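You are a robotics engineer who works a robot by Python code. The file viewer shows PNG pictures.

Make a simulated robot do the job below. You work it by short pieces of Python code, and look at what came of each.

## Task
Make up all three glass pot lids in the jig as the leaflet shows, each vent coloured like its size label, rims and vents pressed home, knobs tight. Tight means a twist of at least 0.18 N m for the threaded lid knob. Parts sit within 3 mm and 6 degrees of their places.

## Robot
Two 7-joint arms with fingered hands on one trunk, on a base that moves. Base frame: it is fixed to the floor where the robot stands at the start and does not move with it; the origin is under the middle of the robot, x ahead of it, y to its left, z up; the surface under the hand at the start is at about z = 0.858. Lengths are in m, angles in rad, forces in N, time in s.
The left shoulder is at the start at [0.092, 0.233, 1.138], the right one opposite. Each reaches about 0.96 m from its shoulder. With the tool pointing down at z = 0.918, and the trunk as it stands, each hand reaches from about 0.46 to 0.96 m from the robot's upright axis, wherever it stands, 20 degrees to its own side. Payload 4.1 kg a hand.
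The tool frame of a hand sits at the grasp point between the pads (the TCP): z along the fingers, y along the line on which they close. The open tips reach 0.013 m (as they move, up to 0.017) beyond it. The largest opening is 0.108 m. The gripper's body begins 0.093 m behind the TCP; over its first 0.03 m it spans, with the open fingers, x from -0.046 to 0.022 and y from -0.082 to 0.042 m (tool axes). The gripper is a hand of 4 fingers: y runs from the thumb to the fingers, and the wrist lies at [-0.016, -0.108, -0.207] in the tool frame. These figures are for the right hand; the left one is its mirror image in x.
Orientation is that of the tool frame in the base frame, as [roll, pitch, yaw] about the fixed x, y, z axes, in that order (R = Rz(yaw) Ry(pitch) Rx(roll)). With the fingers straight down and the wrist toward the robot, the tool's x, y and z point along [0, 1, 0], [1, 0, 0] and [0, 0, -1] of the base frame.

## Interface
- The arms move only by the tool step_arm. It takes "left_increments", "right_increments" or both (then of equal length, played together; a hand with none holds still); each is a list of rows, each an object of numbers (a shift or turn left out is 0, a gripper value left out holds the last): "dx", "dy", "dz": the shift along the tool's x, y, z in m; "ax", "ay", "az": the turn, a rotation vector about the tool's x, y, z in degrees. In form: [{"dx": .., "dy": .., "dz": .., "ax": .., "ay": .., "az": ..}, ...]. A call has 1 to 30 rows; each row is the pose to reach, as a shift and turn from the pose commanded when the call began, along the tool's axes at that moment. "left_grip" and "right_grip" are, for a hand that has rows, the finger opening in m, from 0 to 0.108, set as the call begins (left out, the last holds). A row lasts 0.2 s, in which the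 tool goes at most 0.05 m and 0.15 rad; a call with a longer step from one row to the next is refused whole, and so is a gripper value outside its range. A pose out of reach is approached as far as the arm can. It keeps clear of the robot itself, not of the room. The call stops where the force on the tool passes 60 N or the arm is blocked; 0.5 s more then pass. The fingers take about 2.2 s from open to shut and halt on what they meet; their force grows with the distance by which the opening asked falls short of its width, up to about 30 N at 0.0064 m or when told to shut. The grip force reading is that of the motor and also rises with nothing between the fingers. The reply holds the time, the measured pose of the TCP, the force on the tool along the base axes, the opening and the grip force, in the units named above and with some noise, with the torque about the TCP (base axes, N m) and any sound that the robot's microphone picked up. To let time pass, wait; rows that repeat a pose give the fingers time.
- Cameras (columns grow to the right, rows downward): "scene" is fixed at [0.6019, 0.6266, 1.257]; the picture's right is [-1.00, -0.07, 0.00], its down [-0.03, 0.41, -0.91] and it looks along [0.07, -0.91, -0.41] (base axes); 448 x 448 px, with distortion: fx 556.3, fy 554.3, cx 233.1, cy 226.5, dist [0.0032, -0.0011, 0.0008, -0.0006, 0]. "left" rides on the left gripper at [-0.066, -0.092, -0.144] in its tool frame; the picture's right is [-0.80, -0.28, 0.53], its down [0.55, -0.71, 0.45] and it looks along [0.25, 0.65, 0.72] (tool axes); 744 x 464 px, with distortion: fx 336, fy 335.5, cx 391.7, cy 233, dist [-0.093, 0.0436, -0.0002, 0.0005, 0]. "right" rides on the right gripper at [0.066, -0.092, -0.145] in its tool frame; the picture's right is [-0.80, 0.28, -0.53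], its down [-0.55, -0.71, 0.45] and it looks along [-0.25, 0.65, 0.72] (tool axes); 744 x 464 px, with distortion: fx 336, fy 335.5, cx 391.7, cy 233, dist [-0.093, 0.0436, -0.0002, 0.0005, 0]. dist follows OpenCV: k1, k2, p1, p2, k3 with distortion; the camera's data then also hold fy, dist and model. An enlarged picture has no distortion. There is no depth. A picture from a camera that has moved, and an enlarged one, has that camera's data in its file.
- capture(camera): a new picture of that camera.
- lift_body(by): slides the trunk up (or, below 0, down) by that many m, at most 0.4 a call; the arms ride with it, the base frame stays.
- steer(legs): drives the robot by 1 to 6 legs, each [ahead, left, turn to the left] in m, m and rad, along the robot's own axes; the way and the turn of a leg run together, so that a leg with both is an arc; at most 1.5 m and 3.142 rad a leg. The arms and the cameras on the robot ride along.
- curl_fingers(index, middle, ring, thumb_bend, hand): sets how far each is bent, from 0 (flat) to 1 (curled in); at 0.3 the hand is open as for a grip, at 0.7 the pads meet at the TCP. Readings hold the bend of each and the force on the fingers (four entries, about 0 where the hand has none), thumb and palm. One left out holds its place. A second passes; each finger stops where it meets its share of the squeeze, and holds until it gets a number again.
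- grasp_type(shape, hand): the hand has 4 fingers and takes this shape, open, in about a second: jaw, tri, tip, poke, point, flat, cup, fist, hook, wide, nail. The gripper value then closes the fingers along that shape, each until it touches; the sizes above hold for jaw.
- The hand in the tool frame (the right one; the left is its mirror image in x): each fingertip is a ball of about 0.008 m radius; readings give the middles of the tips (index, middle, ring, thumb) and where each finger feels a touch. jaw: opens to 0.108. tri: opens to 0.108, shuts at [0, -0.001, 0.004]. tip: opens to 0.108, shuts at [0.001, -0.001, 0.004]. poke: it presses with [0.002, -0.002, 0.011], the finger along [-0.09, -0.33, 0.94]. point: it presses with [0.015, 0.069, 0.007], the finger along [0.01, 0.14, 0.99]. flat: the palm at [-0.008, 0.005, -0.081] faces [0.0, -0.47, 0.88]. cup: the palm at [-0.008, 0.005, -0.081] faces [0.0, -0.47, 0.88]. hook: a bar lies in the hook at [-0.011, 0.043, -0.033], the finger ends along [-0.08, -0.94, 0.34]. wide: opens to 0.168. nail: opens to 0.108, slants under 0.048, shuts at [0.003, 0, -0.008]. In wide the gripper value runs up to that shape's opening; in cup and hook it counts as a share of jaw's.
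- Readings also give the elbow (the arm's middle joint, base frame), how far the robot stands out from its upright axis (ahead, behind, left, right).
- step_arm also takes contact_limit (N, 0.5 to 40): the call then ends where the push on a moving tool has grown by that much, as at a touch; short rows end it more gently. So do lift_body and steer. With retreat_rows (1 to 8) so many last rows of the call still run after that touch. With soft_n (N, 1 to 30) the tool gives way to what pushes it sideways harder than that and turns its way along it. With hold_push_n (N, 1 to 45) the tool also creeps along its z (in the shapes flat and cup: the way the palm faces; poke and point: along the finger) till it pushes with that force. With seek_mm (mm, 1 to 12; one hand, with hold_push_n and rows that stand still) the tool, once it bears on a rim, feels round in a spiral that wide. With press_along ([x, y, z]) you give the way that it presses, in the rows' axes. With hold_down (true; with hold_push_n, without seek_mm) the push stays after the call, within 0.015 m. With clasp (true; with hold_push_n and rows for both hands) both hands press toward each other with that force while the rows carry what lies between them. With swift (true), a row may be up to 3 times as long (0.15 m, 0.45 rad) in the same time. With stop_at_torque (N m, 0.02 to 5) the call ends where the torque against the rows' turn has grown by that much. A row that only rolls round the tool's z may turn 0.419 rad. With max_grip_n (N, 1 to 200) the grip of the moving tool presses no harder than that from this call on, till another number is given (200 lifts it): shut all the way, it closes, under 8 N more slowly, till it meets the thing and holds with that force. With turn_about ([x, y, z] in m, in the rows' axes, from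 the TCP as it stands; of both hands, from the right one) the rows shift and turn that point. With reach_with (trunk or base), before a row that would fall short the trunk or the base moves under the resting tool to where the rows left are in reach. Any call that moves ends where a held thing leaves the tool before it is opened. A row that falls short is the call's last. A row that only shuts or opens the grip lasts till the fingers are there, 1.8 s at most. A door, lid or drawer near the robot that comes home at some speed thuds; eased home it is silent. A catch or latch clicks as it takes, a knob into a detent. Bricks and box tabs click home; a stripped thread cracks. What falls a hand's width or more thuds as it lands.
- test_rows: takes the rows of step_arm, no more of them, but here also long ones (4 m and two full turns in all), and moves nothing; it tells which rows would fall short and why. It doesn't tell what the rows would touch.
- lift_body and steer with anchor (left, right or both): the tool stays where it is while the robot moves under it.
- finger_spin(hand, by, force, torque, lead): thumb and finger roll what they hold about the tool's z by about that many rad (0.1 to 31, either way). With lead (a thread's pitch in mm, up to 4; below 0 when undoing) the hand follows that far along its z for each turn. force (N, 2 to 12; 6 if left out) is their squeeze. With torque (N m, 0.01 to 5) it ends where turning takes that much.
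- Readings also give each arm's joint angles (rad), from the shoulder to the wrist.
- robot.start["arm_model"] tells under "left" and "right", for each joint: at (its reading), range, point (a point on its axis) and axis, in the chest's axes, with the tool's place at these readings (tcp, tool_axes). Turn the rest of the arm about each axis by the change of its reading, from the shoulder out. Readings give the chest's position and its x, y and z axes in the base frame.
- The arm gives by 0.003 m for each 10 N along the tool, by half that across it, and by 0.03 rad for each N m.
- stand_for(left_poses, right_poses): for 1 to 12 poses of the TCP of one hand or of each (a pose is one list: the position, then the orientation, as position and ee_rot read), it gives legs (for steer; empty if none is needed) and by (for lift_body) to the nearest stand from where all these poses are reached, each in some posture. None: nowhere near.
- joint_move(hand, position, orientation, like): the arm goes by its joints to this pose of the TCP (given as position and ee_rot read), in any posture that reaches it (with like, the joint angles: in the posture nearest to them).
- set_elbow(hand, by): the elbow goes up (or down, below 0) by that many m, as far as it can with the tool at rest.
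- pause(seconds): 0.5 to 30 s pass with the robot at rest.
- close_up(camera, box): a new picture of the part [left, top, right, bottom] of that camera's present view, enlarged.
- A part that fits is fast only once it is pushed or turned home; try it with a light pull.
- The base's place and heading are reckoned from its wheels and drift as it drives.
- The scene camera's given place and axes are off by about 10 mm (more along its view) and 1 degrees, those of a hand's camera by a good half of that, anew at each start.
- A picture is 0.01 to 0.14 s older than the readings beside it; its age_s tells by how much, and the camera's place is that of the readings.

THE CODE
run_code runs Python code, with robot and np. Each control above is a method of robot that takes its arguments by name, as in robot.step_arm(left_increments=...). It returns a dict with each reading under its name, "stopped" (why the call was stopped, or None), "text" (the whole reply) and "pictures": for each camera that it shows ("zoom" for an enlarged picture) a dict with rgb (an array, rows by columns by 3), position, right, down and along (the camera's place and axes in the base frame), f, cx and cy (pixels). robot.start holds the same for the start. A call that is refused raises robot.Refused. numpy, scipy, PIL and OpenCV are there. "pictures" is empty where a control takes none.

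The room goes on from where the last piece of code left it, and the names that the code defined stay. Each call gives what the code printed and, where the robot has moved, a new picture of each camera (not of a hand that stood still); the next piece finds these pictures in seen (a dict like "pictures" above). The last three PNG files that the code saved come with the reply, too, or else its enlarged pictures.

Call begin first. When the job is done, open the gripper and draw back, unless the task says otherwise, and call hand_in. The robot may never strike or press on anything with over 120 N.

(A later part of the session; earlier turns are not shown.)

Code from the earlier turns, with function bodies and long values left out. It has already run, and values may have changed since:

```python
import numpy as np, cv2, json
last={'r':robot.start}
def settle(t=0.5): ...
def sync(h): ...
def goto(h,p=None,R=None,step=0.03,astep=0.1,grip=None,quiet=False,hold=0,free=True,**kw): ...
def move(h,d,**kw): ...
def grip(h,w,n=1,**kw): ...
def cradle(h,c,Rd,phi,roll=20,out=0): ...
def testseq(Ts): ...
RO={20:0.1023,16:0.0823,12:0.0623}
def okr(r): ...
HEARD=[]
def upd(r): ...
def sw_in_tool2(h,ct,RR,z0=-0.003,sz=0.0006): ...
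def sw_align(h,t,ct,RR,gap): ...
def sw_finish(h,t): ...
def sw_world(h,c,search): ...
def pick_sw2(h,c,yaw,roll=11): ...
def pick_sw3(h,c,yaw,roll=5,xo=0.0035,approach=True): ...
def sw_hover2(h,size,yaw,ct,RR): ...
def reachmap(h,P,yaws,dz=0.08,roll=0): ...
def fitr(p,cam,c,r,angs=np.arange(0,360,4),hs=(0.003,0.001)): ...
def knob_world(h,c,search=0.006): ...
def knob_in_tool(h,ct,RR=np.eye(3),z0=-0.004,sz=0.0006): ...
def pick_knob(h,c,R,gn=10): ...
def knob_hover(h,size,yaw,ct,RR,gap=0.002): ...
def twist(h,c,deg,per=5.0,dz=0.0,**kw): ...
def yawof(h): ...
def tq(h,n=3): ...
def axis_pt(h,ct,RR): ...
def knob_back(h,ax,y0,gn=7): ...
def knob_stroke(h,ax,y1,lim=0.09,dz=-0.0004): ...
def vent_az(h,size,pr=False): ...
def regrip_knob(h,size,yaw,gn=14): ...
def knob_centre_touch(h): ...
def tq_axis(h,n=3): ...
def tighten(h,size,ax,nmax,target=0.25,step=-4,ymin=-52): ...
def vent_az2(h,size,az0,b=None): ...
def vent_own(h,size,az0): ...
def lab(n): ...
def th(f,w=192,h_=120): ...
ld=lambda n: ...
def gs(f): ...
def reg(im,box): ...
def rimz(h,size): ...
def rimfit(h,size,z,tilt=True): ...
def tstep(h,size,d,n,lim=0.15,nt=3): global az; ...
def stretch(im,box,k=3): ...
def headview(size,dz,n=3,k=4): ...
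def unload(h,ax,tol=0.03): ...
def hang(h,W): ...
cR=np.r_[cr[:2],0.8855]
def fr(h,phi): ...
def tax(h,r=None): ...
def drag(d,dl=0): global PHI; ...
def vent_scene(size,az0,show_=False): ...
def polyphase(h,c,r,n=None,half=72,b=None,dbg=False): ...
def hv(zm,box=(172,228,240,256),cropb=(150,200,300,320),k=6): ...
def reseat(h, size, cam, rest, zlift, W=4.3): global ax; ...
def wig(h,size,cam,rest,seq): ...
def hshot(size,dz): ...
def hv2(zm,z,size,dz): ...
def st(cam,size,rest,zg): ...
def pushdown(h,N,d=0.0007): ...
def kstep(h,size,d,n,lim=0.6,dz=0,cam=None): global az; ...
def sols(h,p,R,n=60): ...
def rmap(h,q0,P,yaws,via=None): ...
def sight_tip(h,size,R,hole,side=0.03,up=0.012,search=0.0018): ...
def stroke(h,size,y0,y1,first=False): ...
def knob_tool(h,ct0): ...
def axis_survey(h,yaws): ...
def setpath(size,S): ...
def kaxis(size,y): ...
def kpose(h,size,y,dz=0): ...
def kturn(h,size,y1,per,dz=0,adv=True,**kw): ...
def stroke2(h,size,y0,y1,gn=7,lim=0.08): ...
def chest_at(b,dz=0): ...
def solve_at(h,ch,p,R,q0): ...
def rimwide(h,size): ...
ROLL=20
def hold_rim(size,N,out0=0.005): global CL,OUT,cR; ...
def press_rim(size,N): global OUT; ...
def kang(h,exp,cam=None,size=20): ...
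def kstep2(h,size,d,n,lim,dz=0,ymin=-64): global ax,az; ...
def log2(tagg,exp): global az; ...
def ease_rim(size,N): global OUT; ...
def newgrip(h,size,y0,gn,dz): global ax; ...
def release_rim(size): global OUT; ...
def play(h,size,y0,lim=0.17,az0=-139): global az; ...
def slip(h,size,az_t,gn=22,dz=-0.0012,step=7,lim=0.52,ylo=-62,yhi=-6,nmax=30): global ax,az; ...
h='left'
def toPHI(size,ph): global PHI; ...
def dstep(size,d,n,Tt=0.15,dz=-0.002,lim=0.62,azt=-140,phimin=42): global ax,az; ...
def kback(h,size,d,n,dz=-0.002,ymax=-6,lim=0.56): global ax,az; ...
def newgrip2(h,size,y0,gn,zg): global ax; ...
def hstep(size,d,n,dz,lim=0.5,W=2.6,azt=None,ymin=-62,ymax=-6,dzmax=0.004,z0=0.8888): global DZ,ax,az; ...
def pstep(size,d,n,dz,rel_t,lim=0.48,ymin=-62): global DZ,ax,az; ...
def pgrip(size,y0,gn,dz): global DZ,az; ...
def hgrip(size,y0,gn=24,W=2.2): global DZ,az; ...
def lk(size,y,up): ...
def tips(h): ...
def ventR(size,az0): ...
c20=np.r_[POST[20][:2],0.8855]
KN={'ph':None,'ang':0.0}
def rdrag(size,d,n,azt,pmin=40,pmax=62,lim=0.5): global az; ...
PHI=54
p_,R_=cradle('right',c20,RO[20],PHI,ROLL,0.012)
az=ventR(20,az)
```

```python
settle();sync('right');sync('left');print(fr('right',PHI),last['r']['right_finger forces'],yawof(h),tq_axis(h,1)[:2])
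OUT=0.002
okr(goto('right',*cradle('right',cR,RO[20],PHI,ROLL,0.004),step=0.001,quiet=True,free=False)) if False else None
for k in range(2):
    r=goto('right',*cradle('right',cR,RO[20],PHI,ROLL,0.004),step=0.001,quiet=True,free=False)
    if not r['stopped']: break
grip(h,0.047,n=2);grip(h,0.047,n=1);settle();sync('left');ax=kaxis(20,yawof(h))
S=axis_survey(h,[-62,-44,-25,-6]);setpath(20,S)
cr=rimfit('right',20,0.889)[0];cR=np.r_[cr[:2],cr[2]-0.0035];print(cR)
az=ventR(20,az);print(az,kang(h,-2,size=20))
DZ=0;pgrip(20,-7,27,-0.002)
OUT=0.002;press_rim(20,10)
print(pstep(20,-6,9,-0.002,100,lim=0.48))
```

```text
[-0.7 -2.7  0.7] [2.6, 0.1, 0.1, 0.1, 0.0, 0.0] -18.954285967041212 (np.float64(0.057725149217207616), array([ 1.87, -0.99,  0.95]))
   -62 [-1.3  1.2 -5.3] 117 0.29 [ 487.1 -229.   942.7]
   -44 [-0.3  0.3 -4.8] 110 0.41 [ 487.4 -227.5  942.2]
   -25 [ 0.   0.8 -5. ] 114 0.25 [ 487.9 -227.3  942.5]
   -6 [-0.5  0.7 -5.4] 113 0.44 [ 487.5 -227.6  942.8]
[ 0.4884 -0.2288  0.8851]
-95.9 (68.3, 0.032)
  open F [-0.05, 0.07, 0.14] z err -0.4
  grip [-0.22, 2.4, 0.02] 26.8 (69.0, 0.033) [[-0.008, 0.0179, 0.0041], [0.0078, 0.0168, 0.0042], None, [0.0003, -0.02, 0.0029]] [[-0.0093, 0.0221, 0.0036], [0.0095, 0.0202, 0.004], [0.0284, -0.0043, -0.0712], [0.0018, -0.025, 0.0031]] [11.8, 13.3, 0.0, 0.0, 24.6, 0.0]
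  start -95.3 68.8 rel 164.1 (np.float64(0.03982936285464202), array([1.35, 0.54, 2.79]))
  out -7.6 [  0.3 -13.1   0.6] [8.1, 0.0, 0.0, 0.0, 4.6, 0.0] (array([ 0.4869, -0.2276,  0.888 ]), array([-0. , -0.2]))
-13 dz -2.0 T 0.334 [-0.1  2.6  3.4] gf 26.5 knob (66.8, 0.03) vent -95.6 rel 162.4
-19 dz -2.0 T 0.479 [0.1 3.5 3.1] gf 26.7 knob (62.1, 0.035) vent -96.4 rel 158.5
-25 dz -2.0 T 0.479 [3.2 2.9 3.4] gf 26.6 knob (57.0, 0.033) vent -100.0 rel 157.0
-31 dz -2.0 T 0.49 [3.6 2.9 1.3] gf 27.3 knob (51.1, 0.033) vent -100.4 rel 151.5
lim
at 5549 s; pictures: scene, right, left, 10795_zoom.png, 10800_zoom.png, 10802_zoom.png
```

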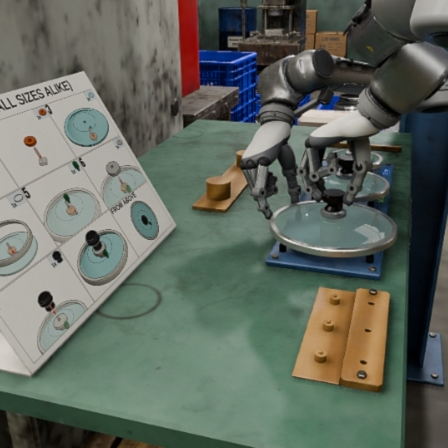

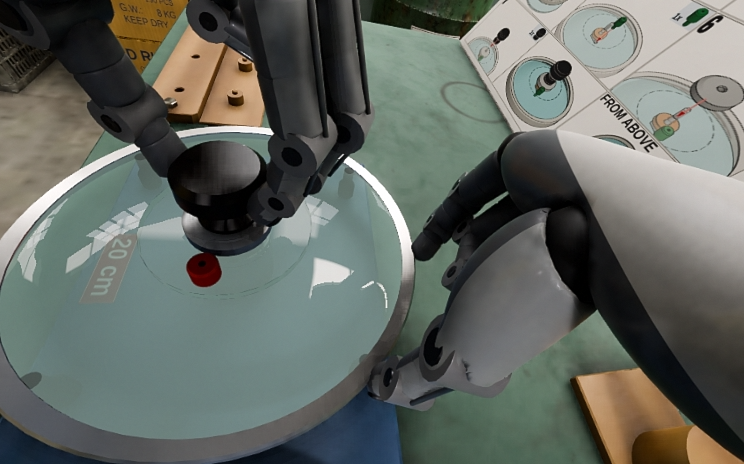

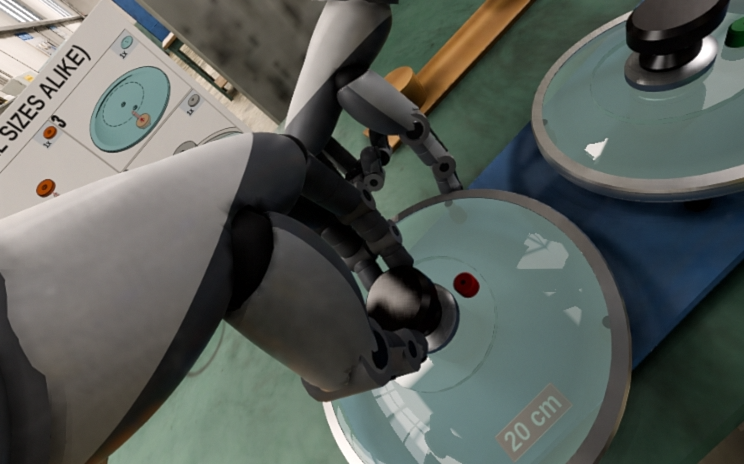

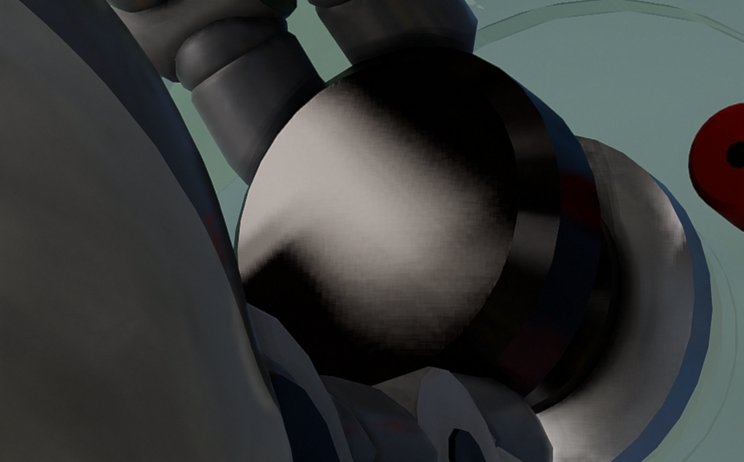

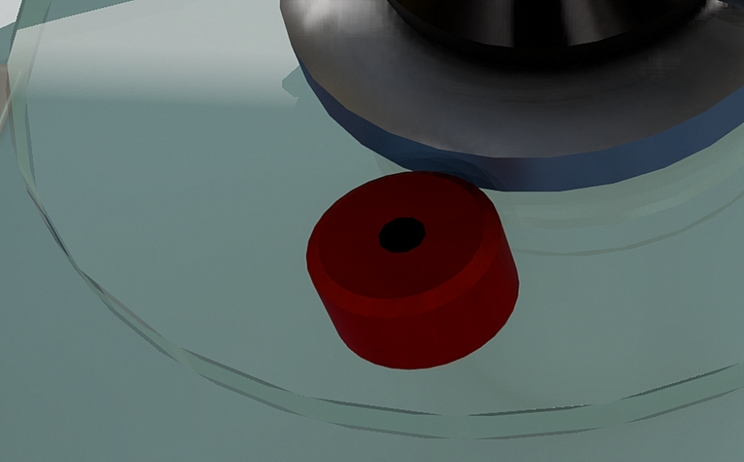

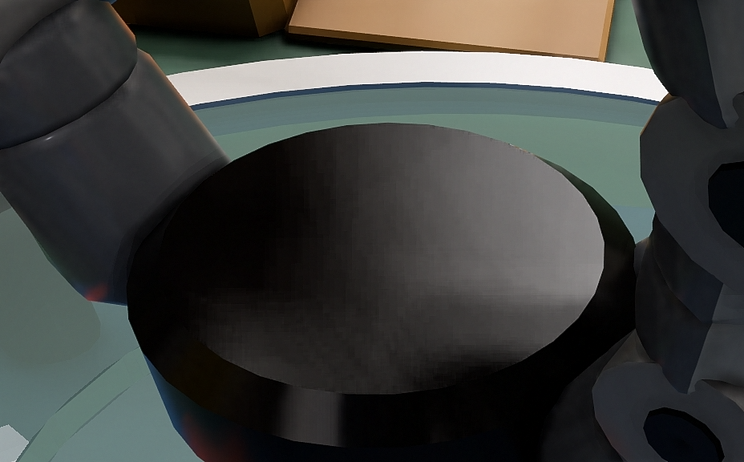

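```python
okr(kturn(h,20,yawof(h)+6,1.5,dz=-0.002,adv=False));print(tq_axis(h,1)[:2],rimfit('right',20,0.889)[:2])
grip(h,0.047,n=2);grip(h,0.047,n=1);settle()
release_rim(20)
okr(goto('right',*cradle('right',cR,RO[20],PHI,ROLL,0.018),step=0.004,quiet=True,free=False));okr(move('right',[0,0,0.035],step=0.008,quiet=True,free=False))
settle();sync('left');print(rimfit('right',20,0.889)[:2])
S=axis_survey(h,[-62,-44,-25,-6]);setpath(20,S)
az=ventR(20,az);print(az,kang(h,0,size=20))
DZ=0;pgrip(20,-7,27,-0.004)
print(pstep(20,-5,11,-0.004,-999,lim=0.46))
```

```text
(np.float64(-0.02597127734413912), array([1.61, 3.73, 4.28])) (array([ 0.4875, -0.2285,  0.8879]), array([-0. , -0.2]))
  ! ['stopped in row 3 (right hand): the held thing left the tool; the commanded pose is now the measured one']
  ! ['stopped in row 5 (right hand): the held thing left the tool; the commanded pose is now the measured one']
(array([ 0.4874, -0.2295,  0.8884]), array([-0.1, -0.2]))
   -62 [ 0.   0.9 -4.9] 108 0.3 [ 488.7 -228.8  941.9]
   -44 [-0.1  0.4 -4.6] 113 0.3 [ 488.6 -228.1  941.6]
   -25 [ 0.1  0.6 -4.6] 111 0.24 [ 488.9 -227.7  941.6]
   -6 [-0.4  0.6 -4.9] 107 0.47 [ 488.7 -227.7  941.9]
-99.1 (53.1, 0.032)
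  open F [0.1, 0.2, -0.26] z err 1.1
  grip [1.0, -0.13, 0.24] 19.1 (53.1, 0.035) [[-0.0077, 0.017, 0.004], [0.0068, 0.0176, 0.0044], None, [0.0014, -0.0203, 0.0025]] [[-0.0094, 0.0213, 0.0045], [0.0105, 0.022, 0.0042], [0.0272, -0.0043, -0.0719], [0.0025, -0.0248, 0.0026]] [8.7, 9.7, 0.0, 0.0, 18.2, 0.0]
  start -99.0 52.9 rel 151.9 (np.float64(0.029081713860659827), array([-0.87, -0.34,  7.16]))
-12 dz -4.0 T 0.266 [1.3 0.9 7.1] gf 27.3 knob (49.2, 0.029) vent -100.4 rel 149.6
-17 dz -4.0 T 0.306 [1.6 0.6 7.1] gf 26.9 knob (45.2, 0.032) vent -100.7 rel 145.9
-22 dz -4.0 T 0.279 [-0.4  2.2  7.5] gf 26.9 knob (40.0, 0.031) vent -101.3 rel 141.3
-27 dz -4.0 T 0.326 [ 1.2 -0.1  6.7] gf 27.0 knob (35.0, 0.033) vent -101.7 rel 136.7
-32 dz -4.0 T 0.292 [2.1 1.2 6.8] gf 27.5 knob (29.4, 0.032) vent -102.7 rel 132.1
-37 dz -4.0 T 0.277 [3.2 3.  5.5] gf 27.0 knob (23.9, 0.03) vent -105.6 rel 129.5
-42 dz -4.0 T 0.447 [3.9 2.  4.5] gf 26.7 knob (20.4, 0.029) vent -105.4 rel 125.8
-47 dz -4.0 T 0.541 [0.8 0.1 4.5] gf 26.9 knob (16.6, 0.029) vent -105.4 rel 122.0
lim
at 5598 s; pictures: scene, right, left, 10908_zoom.png, 10913_zoom.png, 10915_zoom.png
```

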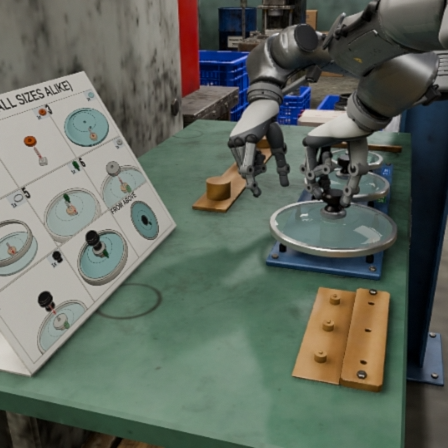

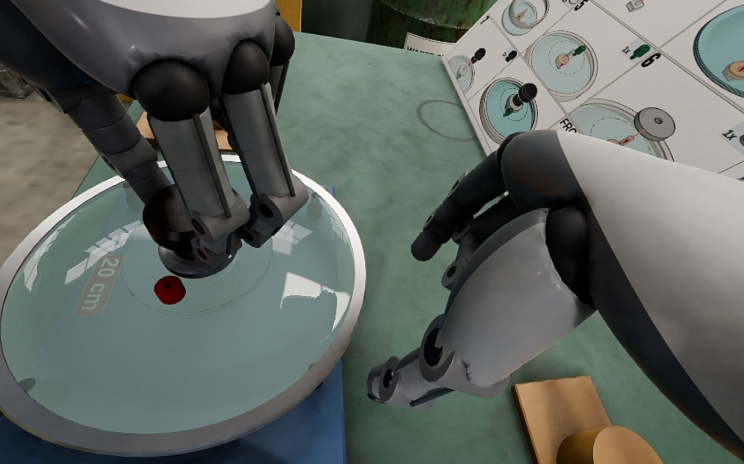

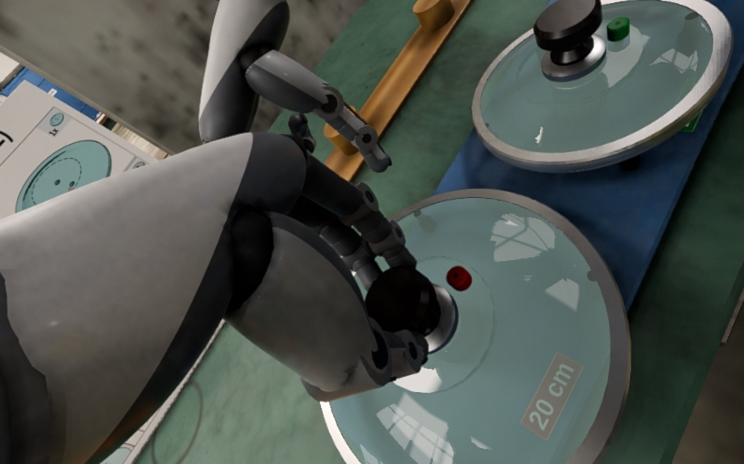

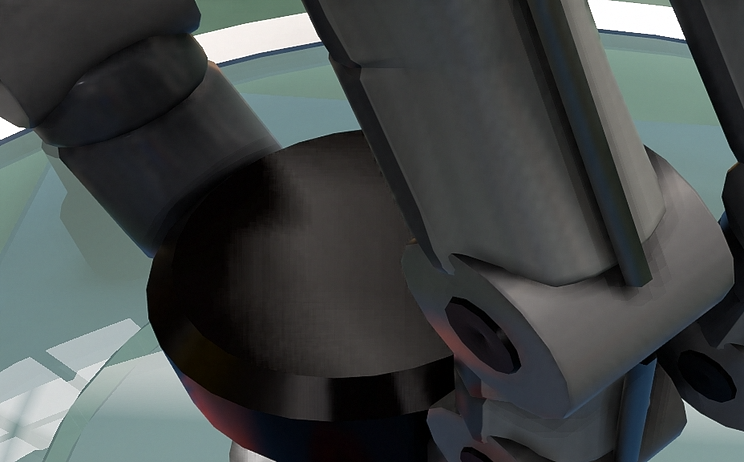

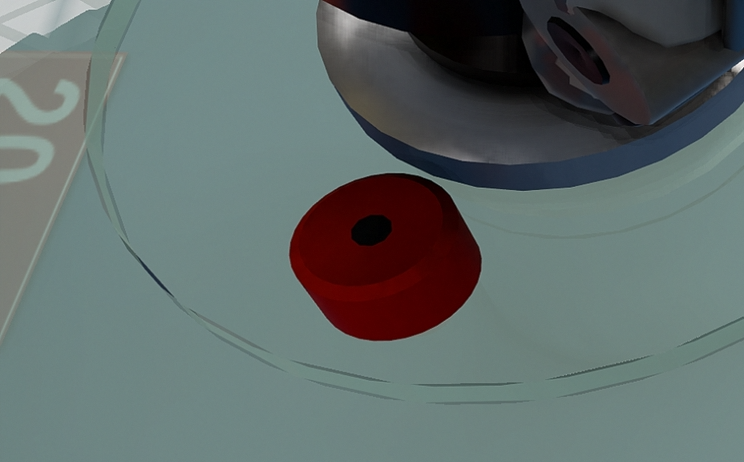

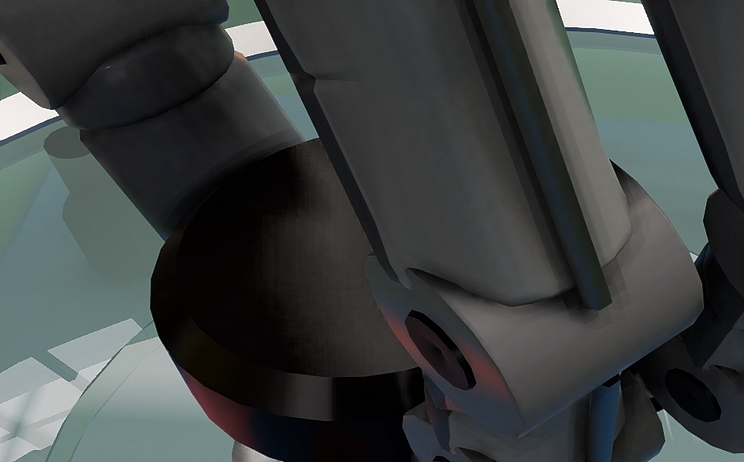

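```python
pgrip(20,-7,27,0.0012)
print(hstep(20,-3.5,15,0.0012,lim=0.42,W=3.5,dzmax=0.002,z0=0.8881,azt=-118))
```

```text
open F [-0.04, 0.05, -0.1] z err -0.3
  grip [-1.12, 0.91, 0.04] 26.9 (18.5, 0.032) [[-0.0072, 0.0184, 0.0035], [0.0077, 0.0166, 0.0042], None, [0.0023, -0.0197, 0.0034]] [[-0.0091, 0.0228, 0.0042], [0.0095, 0.0215, 0.0038], [0.0269, -0.0049, -0.0709], [0.0023, -0.0247, 0.0028]] [13.3, 14.8, 0.0, 0.1, 26.0, 0.1]
  start -104.6 18.0 rel 122.6 (np.float64(0.13618602975943114), array([-1.13,  1.71, -3.2 ]))
-10 dz 1.2 T 0.34 [-0.  -0.7 -3.6] gf 27.1 knob (16.9, 0.036) vent -105.3 rim [ 487.4 -229.   888.4] [-0.  -0.2]
-14 dz 1.2 T 0.087 [ 1.1 -0.6 -2.8] gf 27.1 knob (12.2, 0.032) vent -108.2 rim [ 487.5 -229.   888.8] [-0.1 -0.3]
-18 dz 1.6 T 0.159 [ 1.  -0.3 -3. ] gf 27.0 knob (9.9, 0.034) vent -109.9 rim [ 487.6 -229.   889.1] [ 0.2 -0.2]
-21 dz 2.0 T 0.2 [ 0.9 -0.3 -3. ] gf 27.3 knob (6.9, 0.033) vent -112.6 rim [ 487.6 -229.   889.5] [ 0.1 -0.3]
-24 dz 2.0 T 0.241 [ 0.9 -1.4 -5.5] gf 26.6 knob (3.7, 0.031) vent -115.5 rim [ 487.6 -228.8  889.9] [ 0.1 -0.1]
-28 dz 2.0 T 0.27 [ 1.  -0.4 -3.7] gf 27.4 knob (0.3, 0.034) vent -118.2 rim [ 487.6 -228.9  890. ] [ 0.  -0.9]
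az
at 5628 s; pictures: scene, left, 10979_zoom.png, 10986_zoom.png, 10988_zoom.png
```

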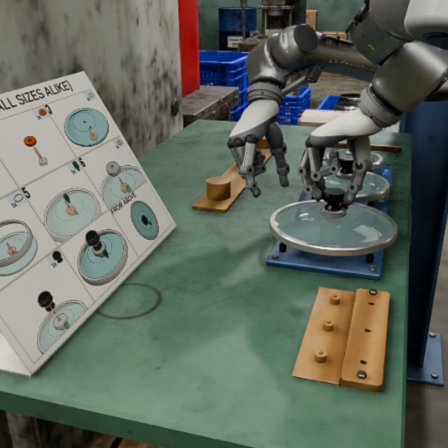

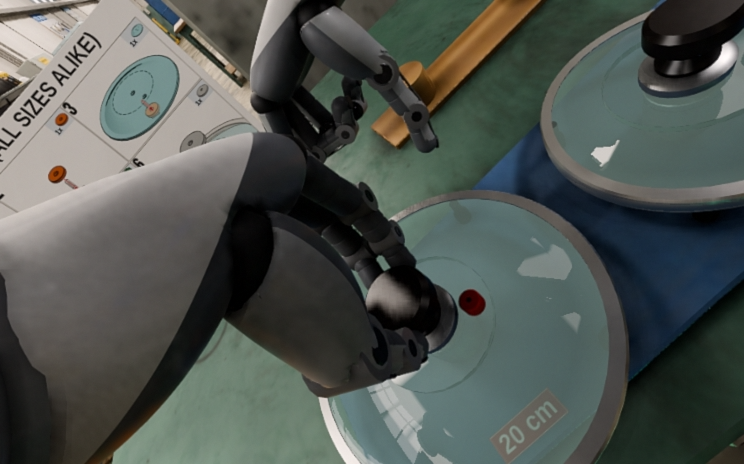

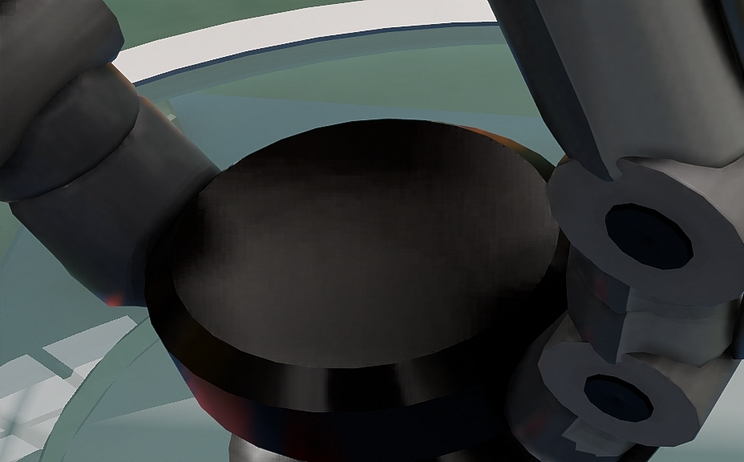

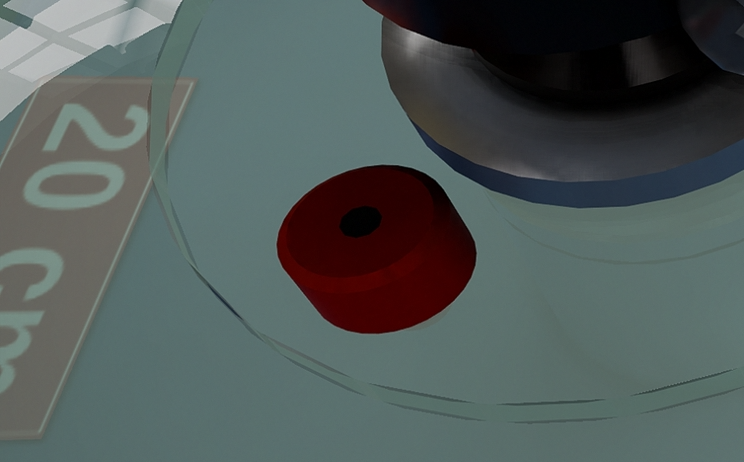

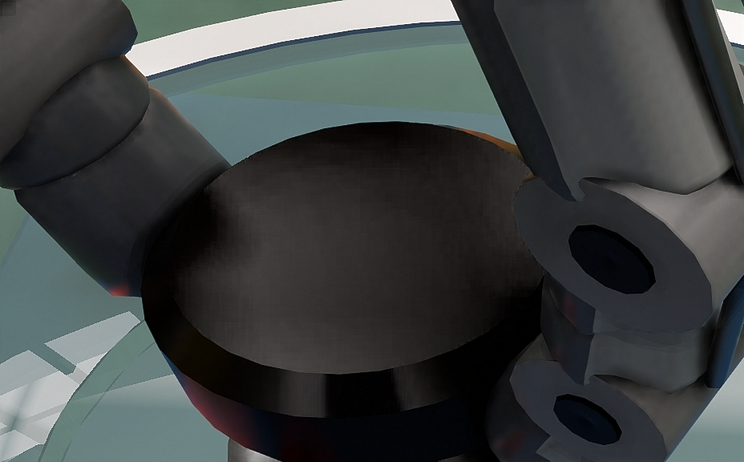

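```python
okr(goto(h,*kpose(h,20,yawof(h),-0.004),step=0.0007,quiet=True,free=False));DZ=-0.004
print(pstep(20,-3.5,10,-0.004,-999,lim=0.48))
```

```text
-32 dz -4.0 T 0.57 [-1.7  1.4  9.4] gf 26.9 knob (-0.3, 0.032) vent -116.3 rel 116.0
lim
at 5633 s; pictures: scene, 10997_zoom.png, 10999_zoom.png, 11001_zoom.png
```

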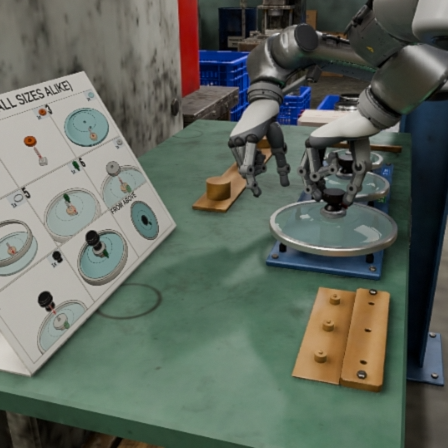

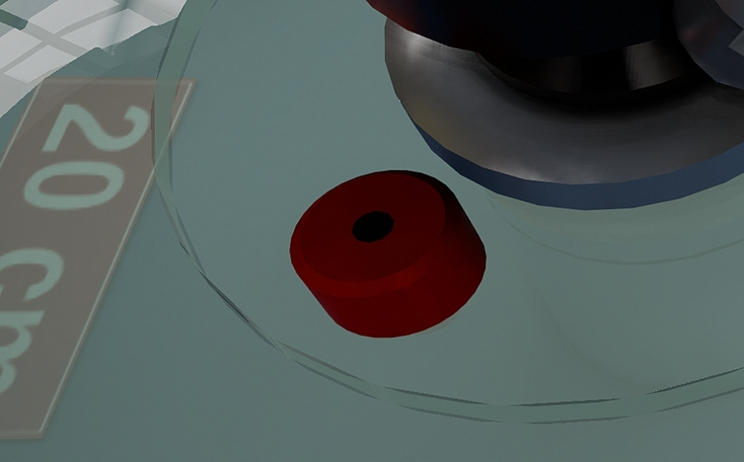

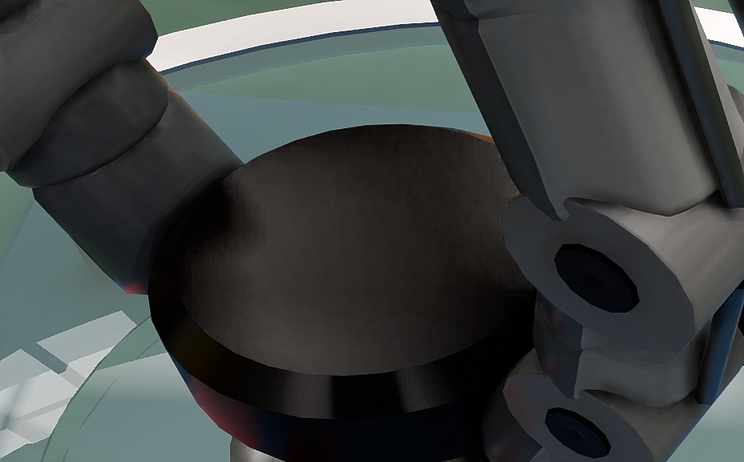

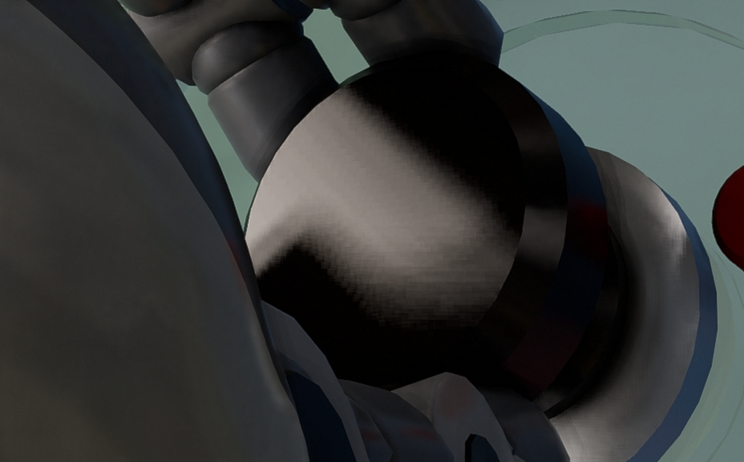

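```python
pgrip(20,-7,27,0.0015)
print(hstep(20,-3,18,0.0015,lim=0.45,W=3.5,dzmax=0.002,z0=0.8881,azt=-147))
```

```text
open F [0.06, -0.28, 0.26] z err 0.5
  grip [-1.58, 2.37, -0.23] 26.8 (-0.2, 0.031) [[-0.0079, 0.0177, 0.0043], [0.0075, 0.0172, 0.0045], None, [0.0002, -0.0213, 0.0022]] [[-0.0102, 0.0218, 0.0042], [0.0093, 0.022, 0.0038], [0.0272, -0.0039, -0.0712], [0.0021, -0.0255, 0.0035]] [13.2, 11.4, 0.1, 0.1, 25.3, 0.1]
  start -114.5 0.5 rel 115.0 (np.float64(0.020038975511522217), array([ 0.22,  1.87, -3.64]))
-10 dz 1.5 T 0.092 [ 0.4  3.7 -2.3] gf 26.6 knob (-1.1, 0.03) vent -115.8 rim [ 488.1 -229.2  889.7] [-0.  -1.2]
-13 dz 1.5 T 0.255 [ 1.   0.7 -2.9] gf 26.9 knob (-2.0, 0.03) vent -116.7 rim [ 488.1 -229.2  889.6] [ 0.1 -0.9]
-16 dz 1.5 T 0.346 [-1.   2.3 -2.8] gf 27.3 knob (-2.7, 0.031) vent -116.7 rim [ 488.1 -229.2  889.3] [ 0.2 -1. ]
-19 dz 1.5 T 0.436 [-0.1  3.3 -3.2] gf 27.0 knob (-3.5, 0.034) vent -117.1 rim [ 488.1 -229.2  889.4] [ 0.1 -1.2]
-22 dz 1.5 T 0.468 [-0.   3.5 -3.6] gf 27.1 knob (-5.6, 0.03) vent -117.8 rim [ 488.1 -229.2  889.5] [ 0.  -1.2]
lim
at 5658 s; pictures: scene, left, 11056_zoom.png, 11063_zoom.png, 11065_zoom.png
```

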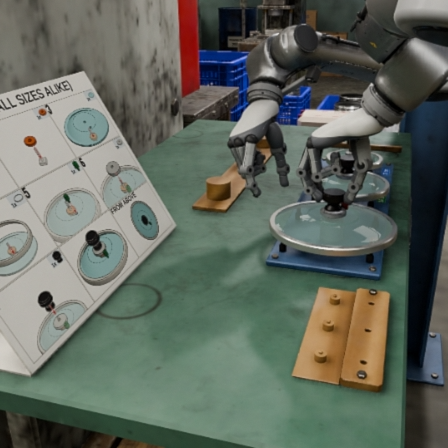

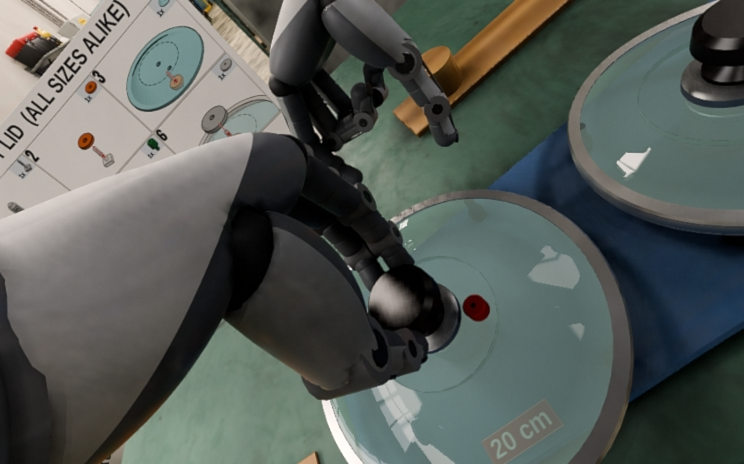

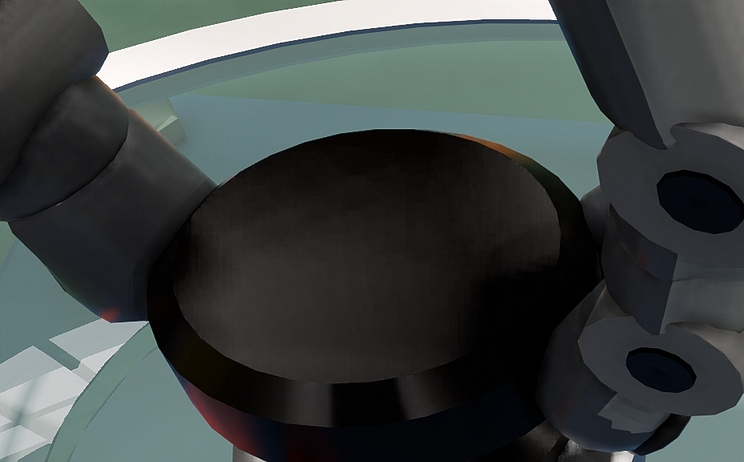

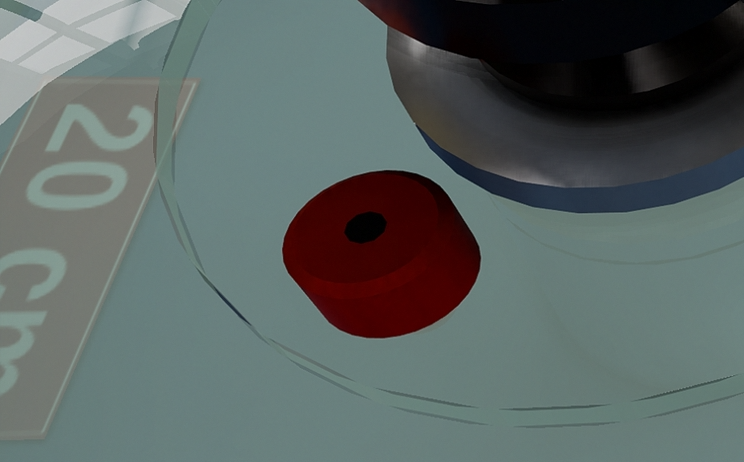

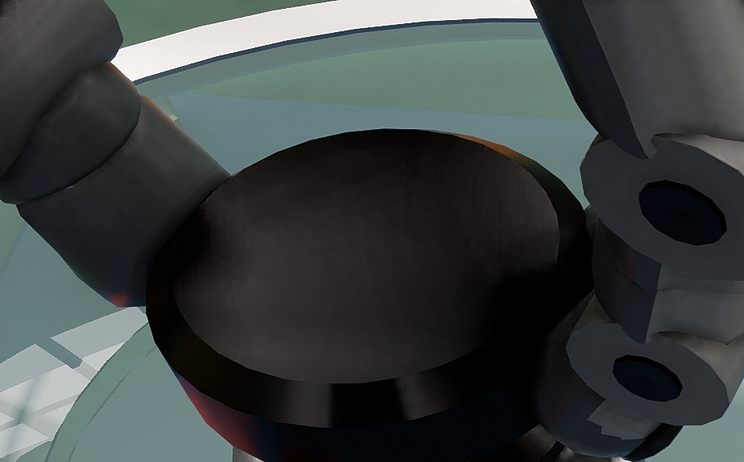

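```python
print(hstep(20,-2.5,16,DZ,lim=0.56,W=3.5,dzmax=0.0024,z0=0.8881,azt=-147));print(HEARD[-1:])
```

```text
-24 dz 1.5 T 0.494 [ 0.4  3.4 -3.5] gf 27.4 knob (-6.2, 0.033) vent -117.9 rim [ 488.1 -229.2  889.5] [ 0.  -1.2]
-27 dz 1.5 T 0.534 [ 1.2  3.1 -3.3] gf 26.9 knob (-7.1, 0.027) vent -118.1 rim [ 488.1 -229.2  889.7] [-0.1 -1.2]
-29 dz 1.5 T 0.566 [ 0.8  3.3 -3.3] gf 26.8 knob (-8.2, 0.033) vent -119.0 rim [ 488.1 -229.1  889.6] [-0.  -1.2]
lim
[(1536.7, 'heard: snap')]
at 5666 s; pictures: scene, left, 11086_zoom.png, 11093_zoom.png, 11095_zoom.png
```

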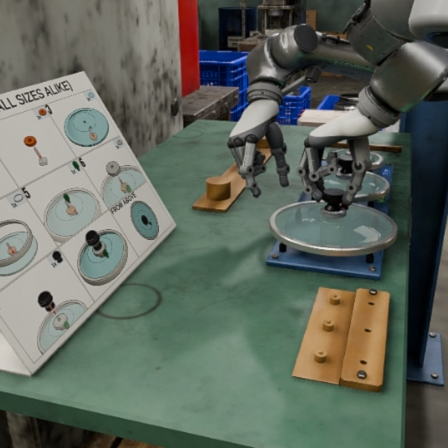

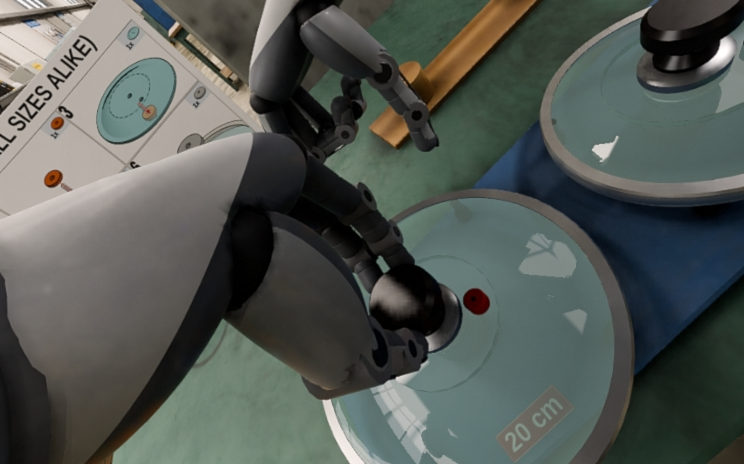

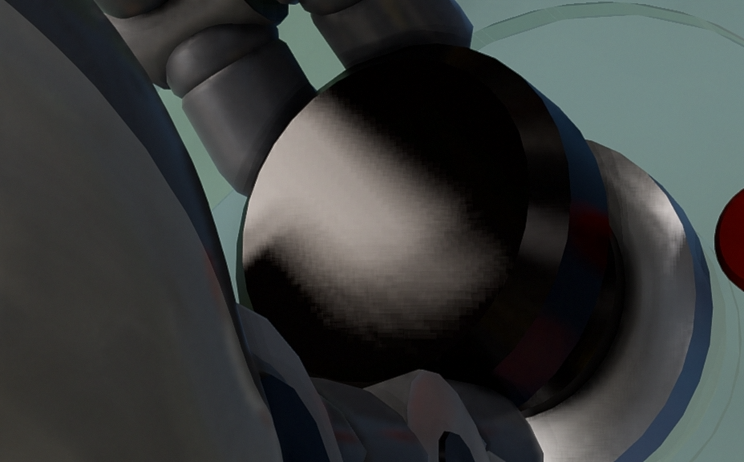

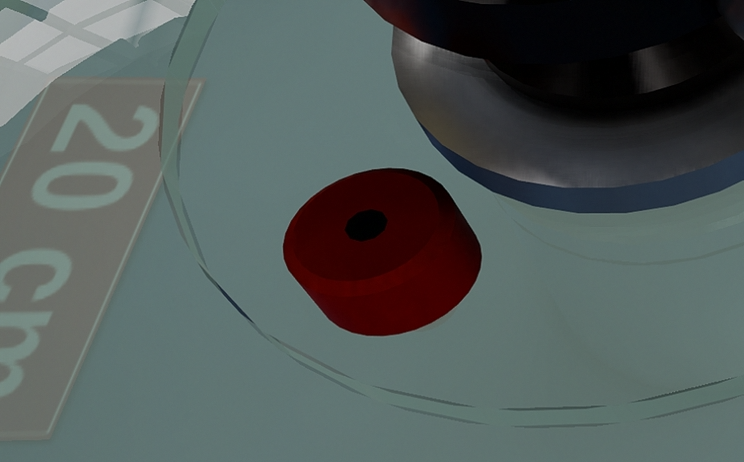

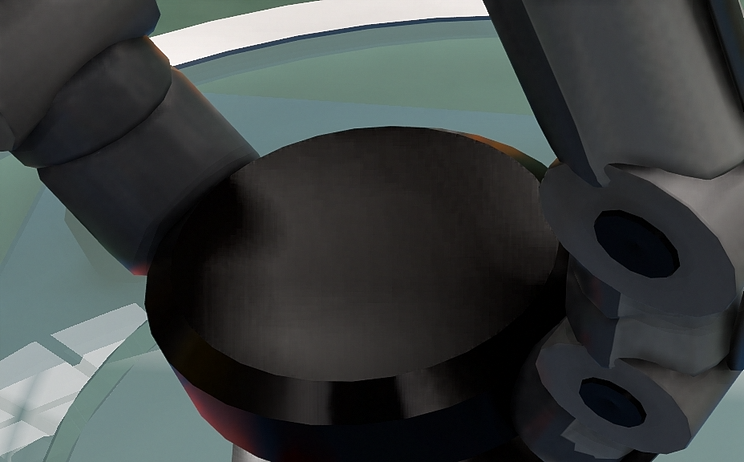

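```python
pgrip(20,-40,27,0.0015)
print(hstep(20,3,11,0.0015,lim=0.53,W=3.5,dzmax=0.0024,z0=0.8881,azt=-103))
```

```text
open F [0.4, -0.15, 0.25] z err -0.8
  grip [-0.48, 1.2, 0.23] 26.9 (-7.5, 0.029) [[-0.008, 0.0172, 0.0039], [0.0065, 0.0187, 0.0044], None, [0.002, -0.0202, 0.003]] [[-0.0102, 0.022, 0.0041], [0.0111, 0.0224, 0.0044], [0.027, -0.0032, -0.0713], [0.0021, -0.0255, 0.0035]] [13.6, 11.1, 0.1, 0.0, 24.5, 0.1]
  start -119.3 -7.8 rel 111.5 (np.float64(0.07912117590254829), array([-1.71, -2.13, -4.89]))
-37 dz 1.5 T 0.02 [-1.8 -1.6 -4.2] gf 26.8 knob (-5.5, 0.034) vent -117.4 rim [ 488.4 -228.9  888.9] [ 0. -0.]
-34 dz 1.5 T 0.004 [-0.  -1.2 -4.2] gf 27.4 knob (-3.3, 0.031) vent -115.1 rim [ 488.2 -228.9  889.6] [0.2 0.4]
-31 dz 1.5 T -0.046 [-0.1 -2.1 -3.3] gf 27.4 knob (-0.5, 0.035) vent -111.8 rim [ 488.  -229.2  889.7] [0.3 0.2]
-28 dz 1.5 T -0.08 [-1.   0.6 -2.7] gf 26.8 knob (1.7, 0.032) vent -110.1 rim [ 488.1 -229.3  889.3] [ 0.6 -0.2]
-25 dz 1.5 T -0.121 [-1.  -0.1 -3.3] gf 26.9 knob (4.1, 0.033) vent -107.6 rim [ 488.1 -229.2  889.2] [ 0.3 -0.4]
-22 dz 1.5 T -0.168 [-0.   1.2 -5.5] gf 27.2 knob (6.4, 0.034) vent -106.2 rim [ 488.  -229.3  889.5] [ 0.1 -0.7]
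-19 dz 1.5 T -0.18 [ 0.8 -0.2 -2.9] gf 27.2 knob (8.5, 0.032) vent -104.8 rim [ 488.1 -229.3  889.2] [ 0.  -0.3]
-16 dz 1.9 T -0.204 [ 0.1  1.  -4.7] gf 27.1 knob (10.8, 0.034) vent -101.9 rim [ 488.1 -229.4  889.2] [ 0.4 -0.5]
az
at 5700 s; pictures: scene, left, 11181_zoom.png, 11188_zoom.png, 11190_zoom.png
```

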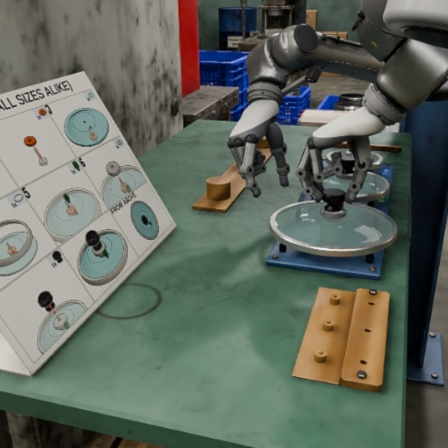

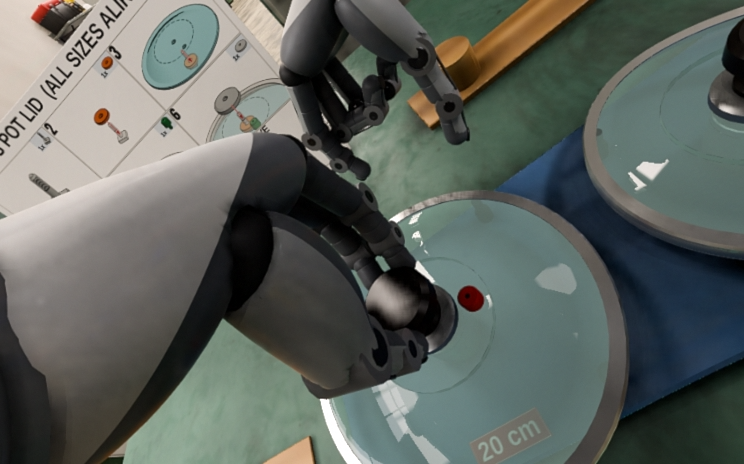

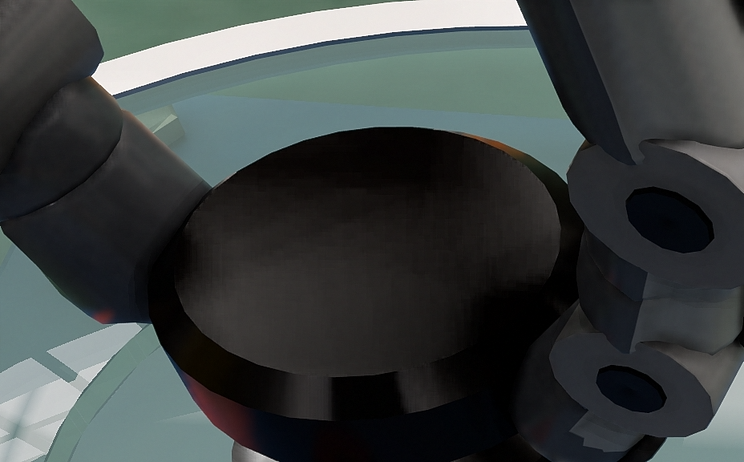

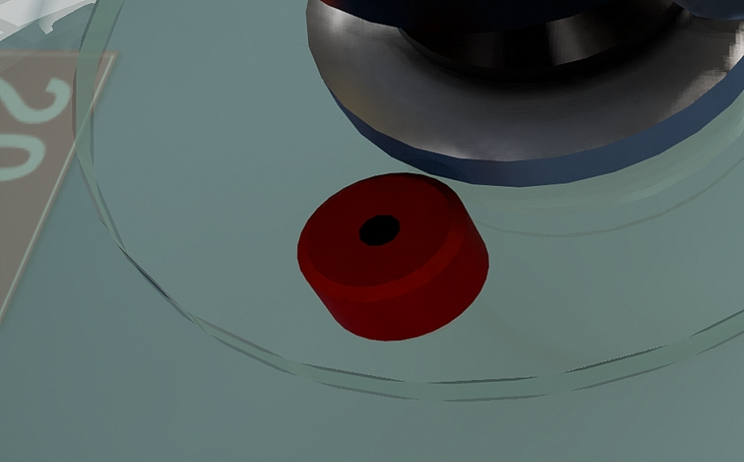

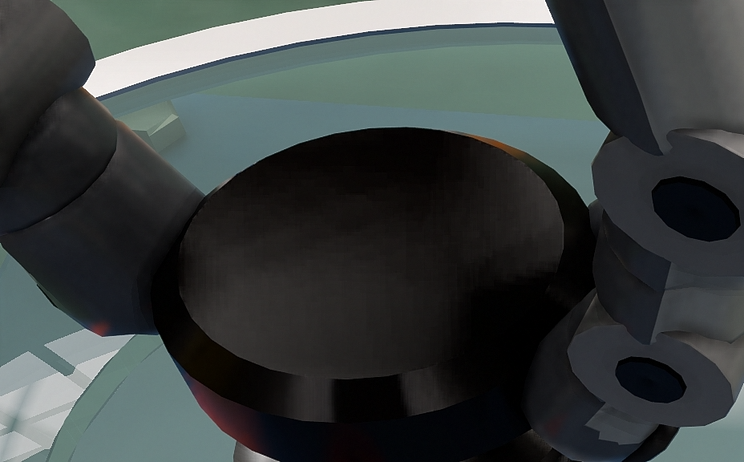

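```python
print(testseq([{'left':kpose(h,20,y,DZ)} for y in (-45,-62,-76)]))
print(hstep(20,-4,15,DZ,lim=0.45,W=3.5,dzmax=0.0024,z0=0.8881,azt=-147,ymin=-74))
```

```text
(4, 'left hand would fall short: row 4 (row 4: joint 7 at its end (1 is at the shoulder); short by 0.0 m and 0.122 rad; another posture of the arm reaches the last pose; with reach_with the robot looks for a place from which the rows are in reach)')
-20 dz 1.9 T -0.009 [ 0.4  1.3 -4.3] gf 27.1 knob (6.0, 0.03) vent -104.8 rim [ 488.1 -229.3  889.5] [ 0.4 -0.8]
-24 dz 1.9 T -0.005 [-0.  -0.4 -4.3] gf 27.3 knob (5.1, 0.029) vent -108.2 rim [ 488.1 -228.9  888.9] [ 0.1 -0.2]
-28 dz 1.9 T 0.061 [-2.2 -1.7 -3.2] gf 27.1 knob (1.0, 0.029) vent -112.0 rim [ 488.1 -229.2  889.2] [ 0.4 -0.2]
-32 dz 2.3 T 0.145 [ 0.3 -1.1 -3.6] gf 26.8 knob (-2.3, 0.034) vent -115.7 rim [ 488.2 -229.1  889.4] [0.3 0.1]
-36 dz 2.3 T 0.194 [ 0.3 -1.  -3.5] gf 26.6 knob (-5.0, 0.034) vent -118.6 rim [ 488.1 -229.1  889.4] [0.1 0.5]
-40 dz 2.3 T 0.29 [-0.2 -0.8 -5.8] gf 26.6 knob (-9.1, 0.035) vent -121.7 rim [ 488.2 -229.1  889.6] [0.2 0.1]
-44 dz 2.3 T 0.358 [-2.2 -1.5 -5.5] gf 27.0 knob (-12.9, 0.032) vent -124.1 rim [ 488.1 -229.1  890.1] [0.5 0.2]
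-48 dz 2.3 T 0.339 [-0.7  0.1 -5.8] gf 27.1 knob (-16.4, 0.035) vent -127.3 rim [ 488.2 -229.   890.1] [ 0.5 -0.3]
-52 dz 2.3 T 0.41 [-0.1 -1.  -3.3] gf 27.0 knob (-22.7, 0.032) vent -131.7 rim [ 488.2 -229.1  890.1] [0.6 0.2]
-56 dz 2.3 T 0.484 [-0.3 -0.8 -3.6] gf 27.1 knob (-23.5, 0.038) vent -134.0 rim [ 488.3 -229.   890.1] [ 0.7 -0.1]
lim
at 5726 s; pictures: scene, left, 11286_zoom.png, 11288_zoom.png, 11290_zoom.png
```

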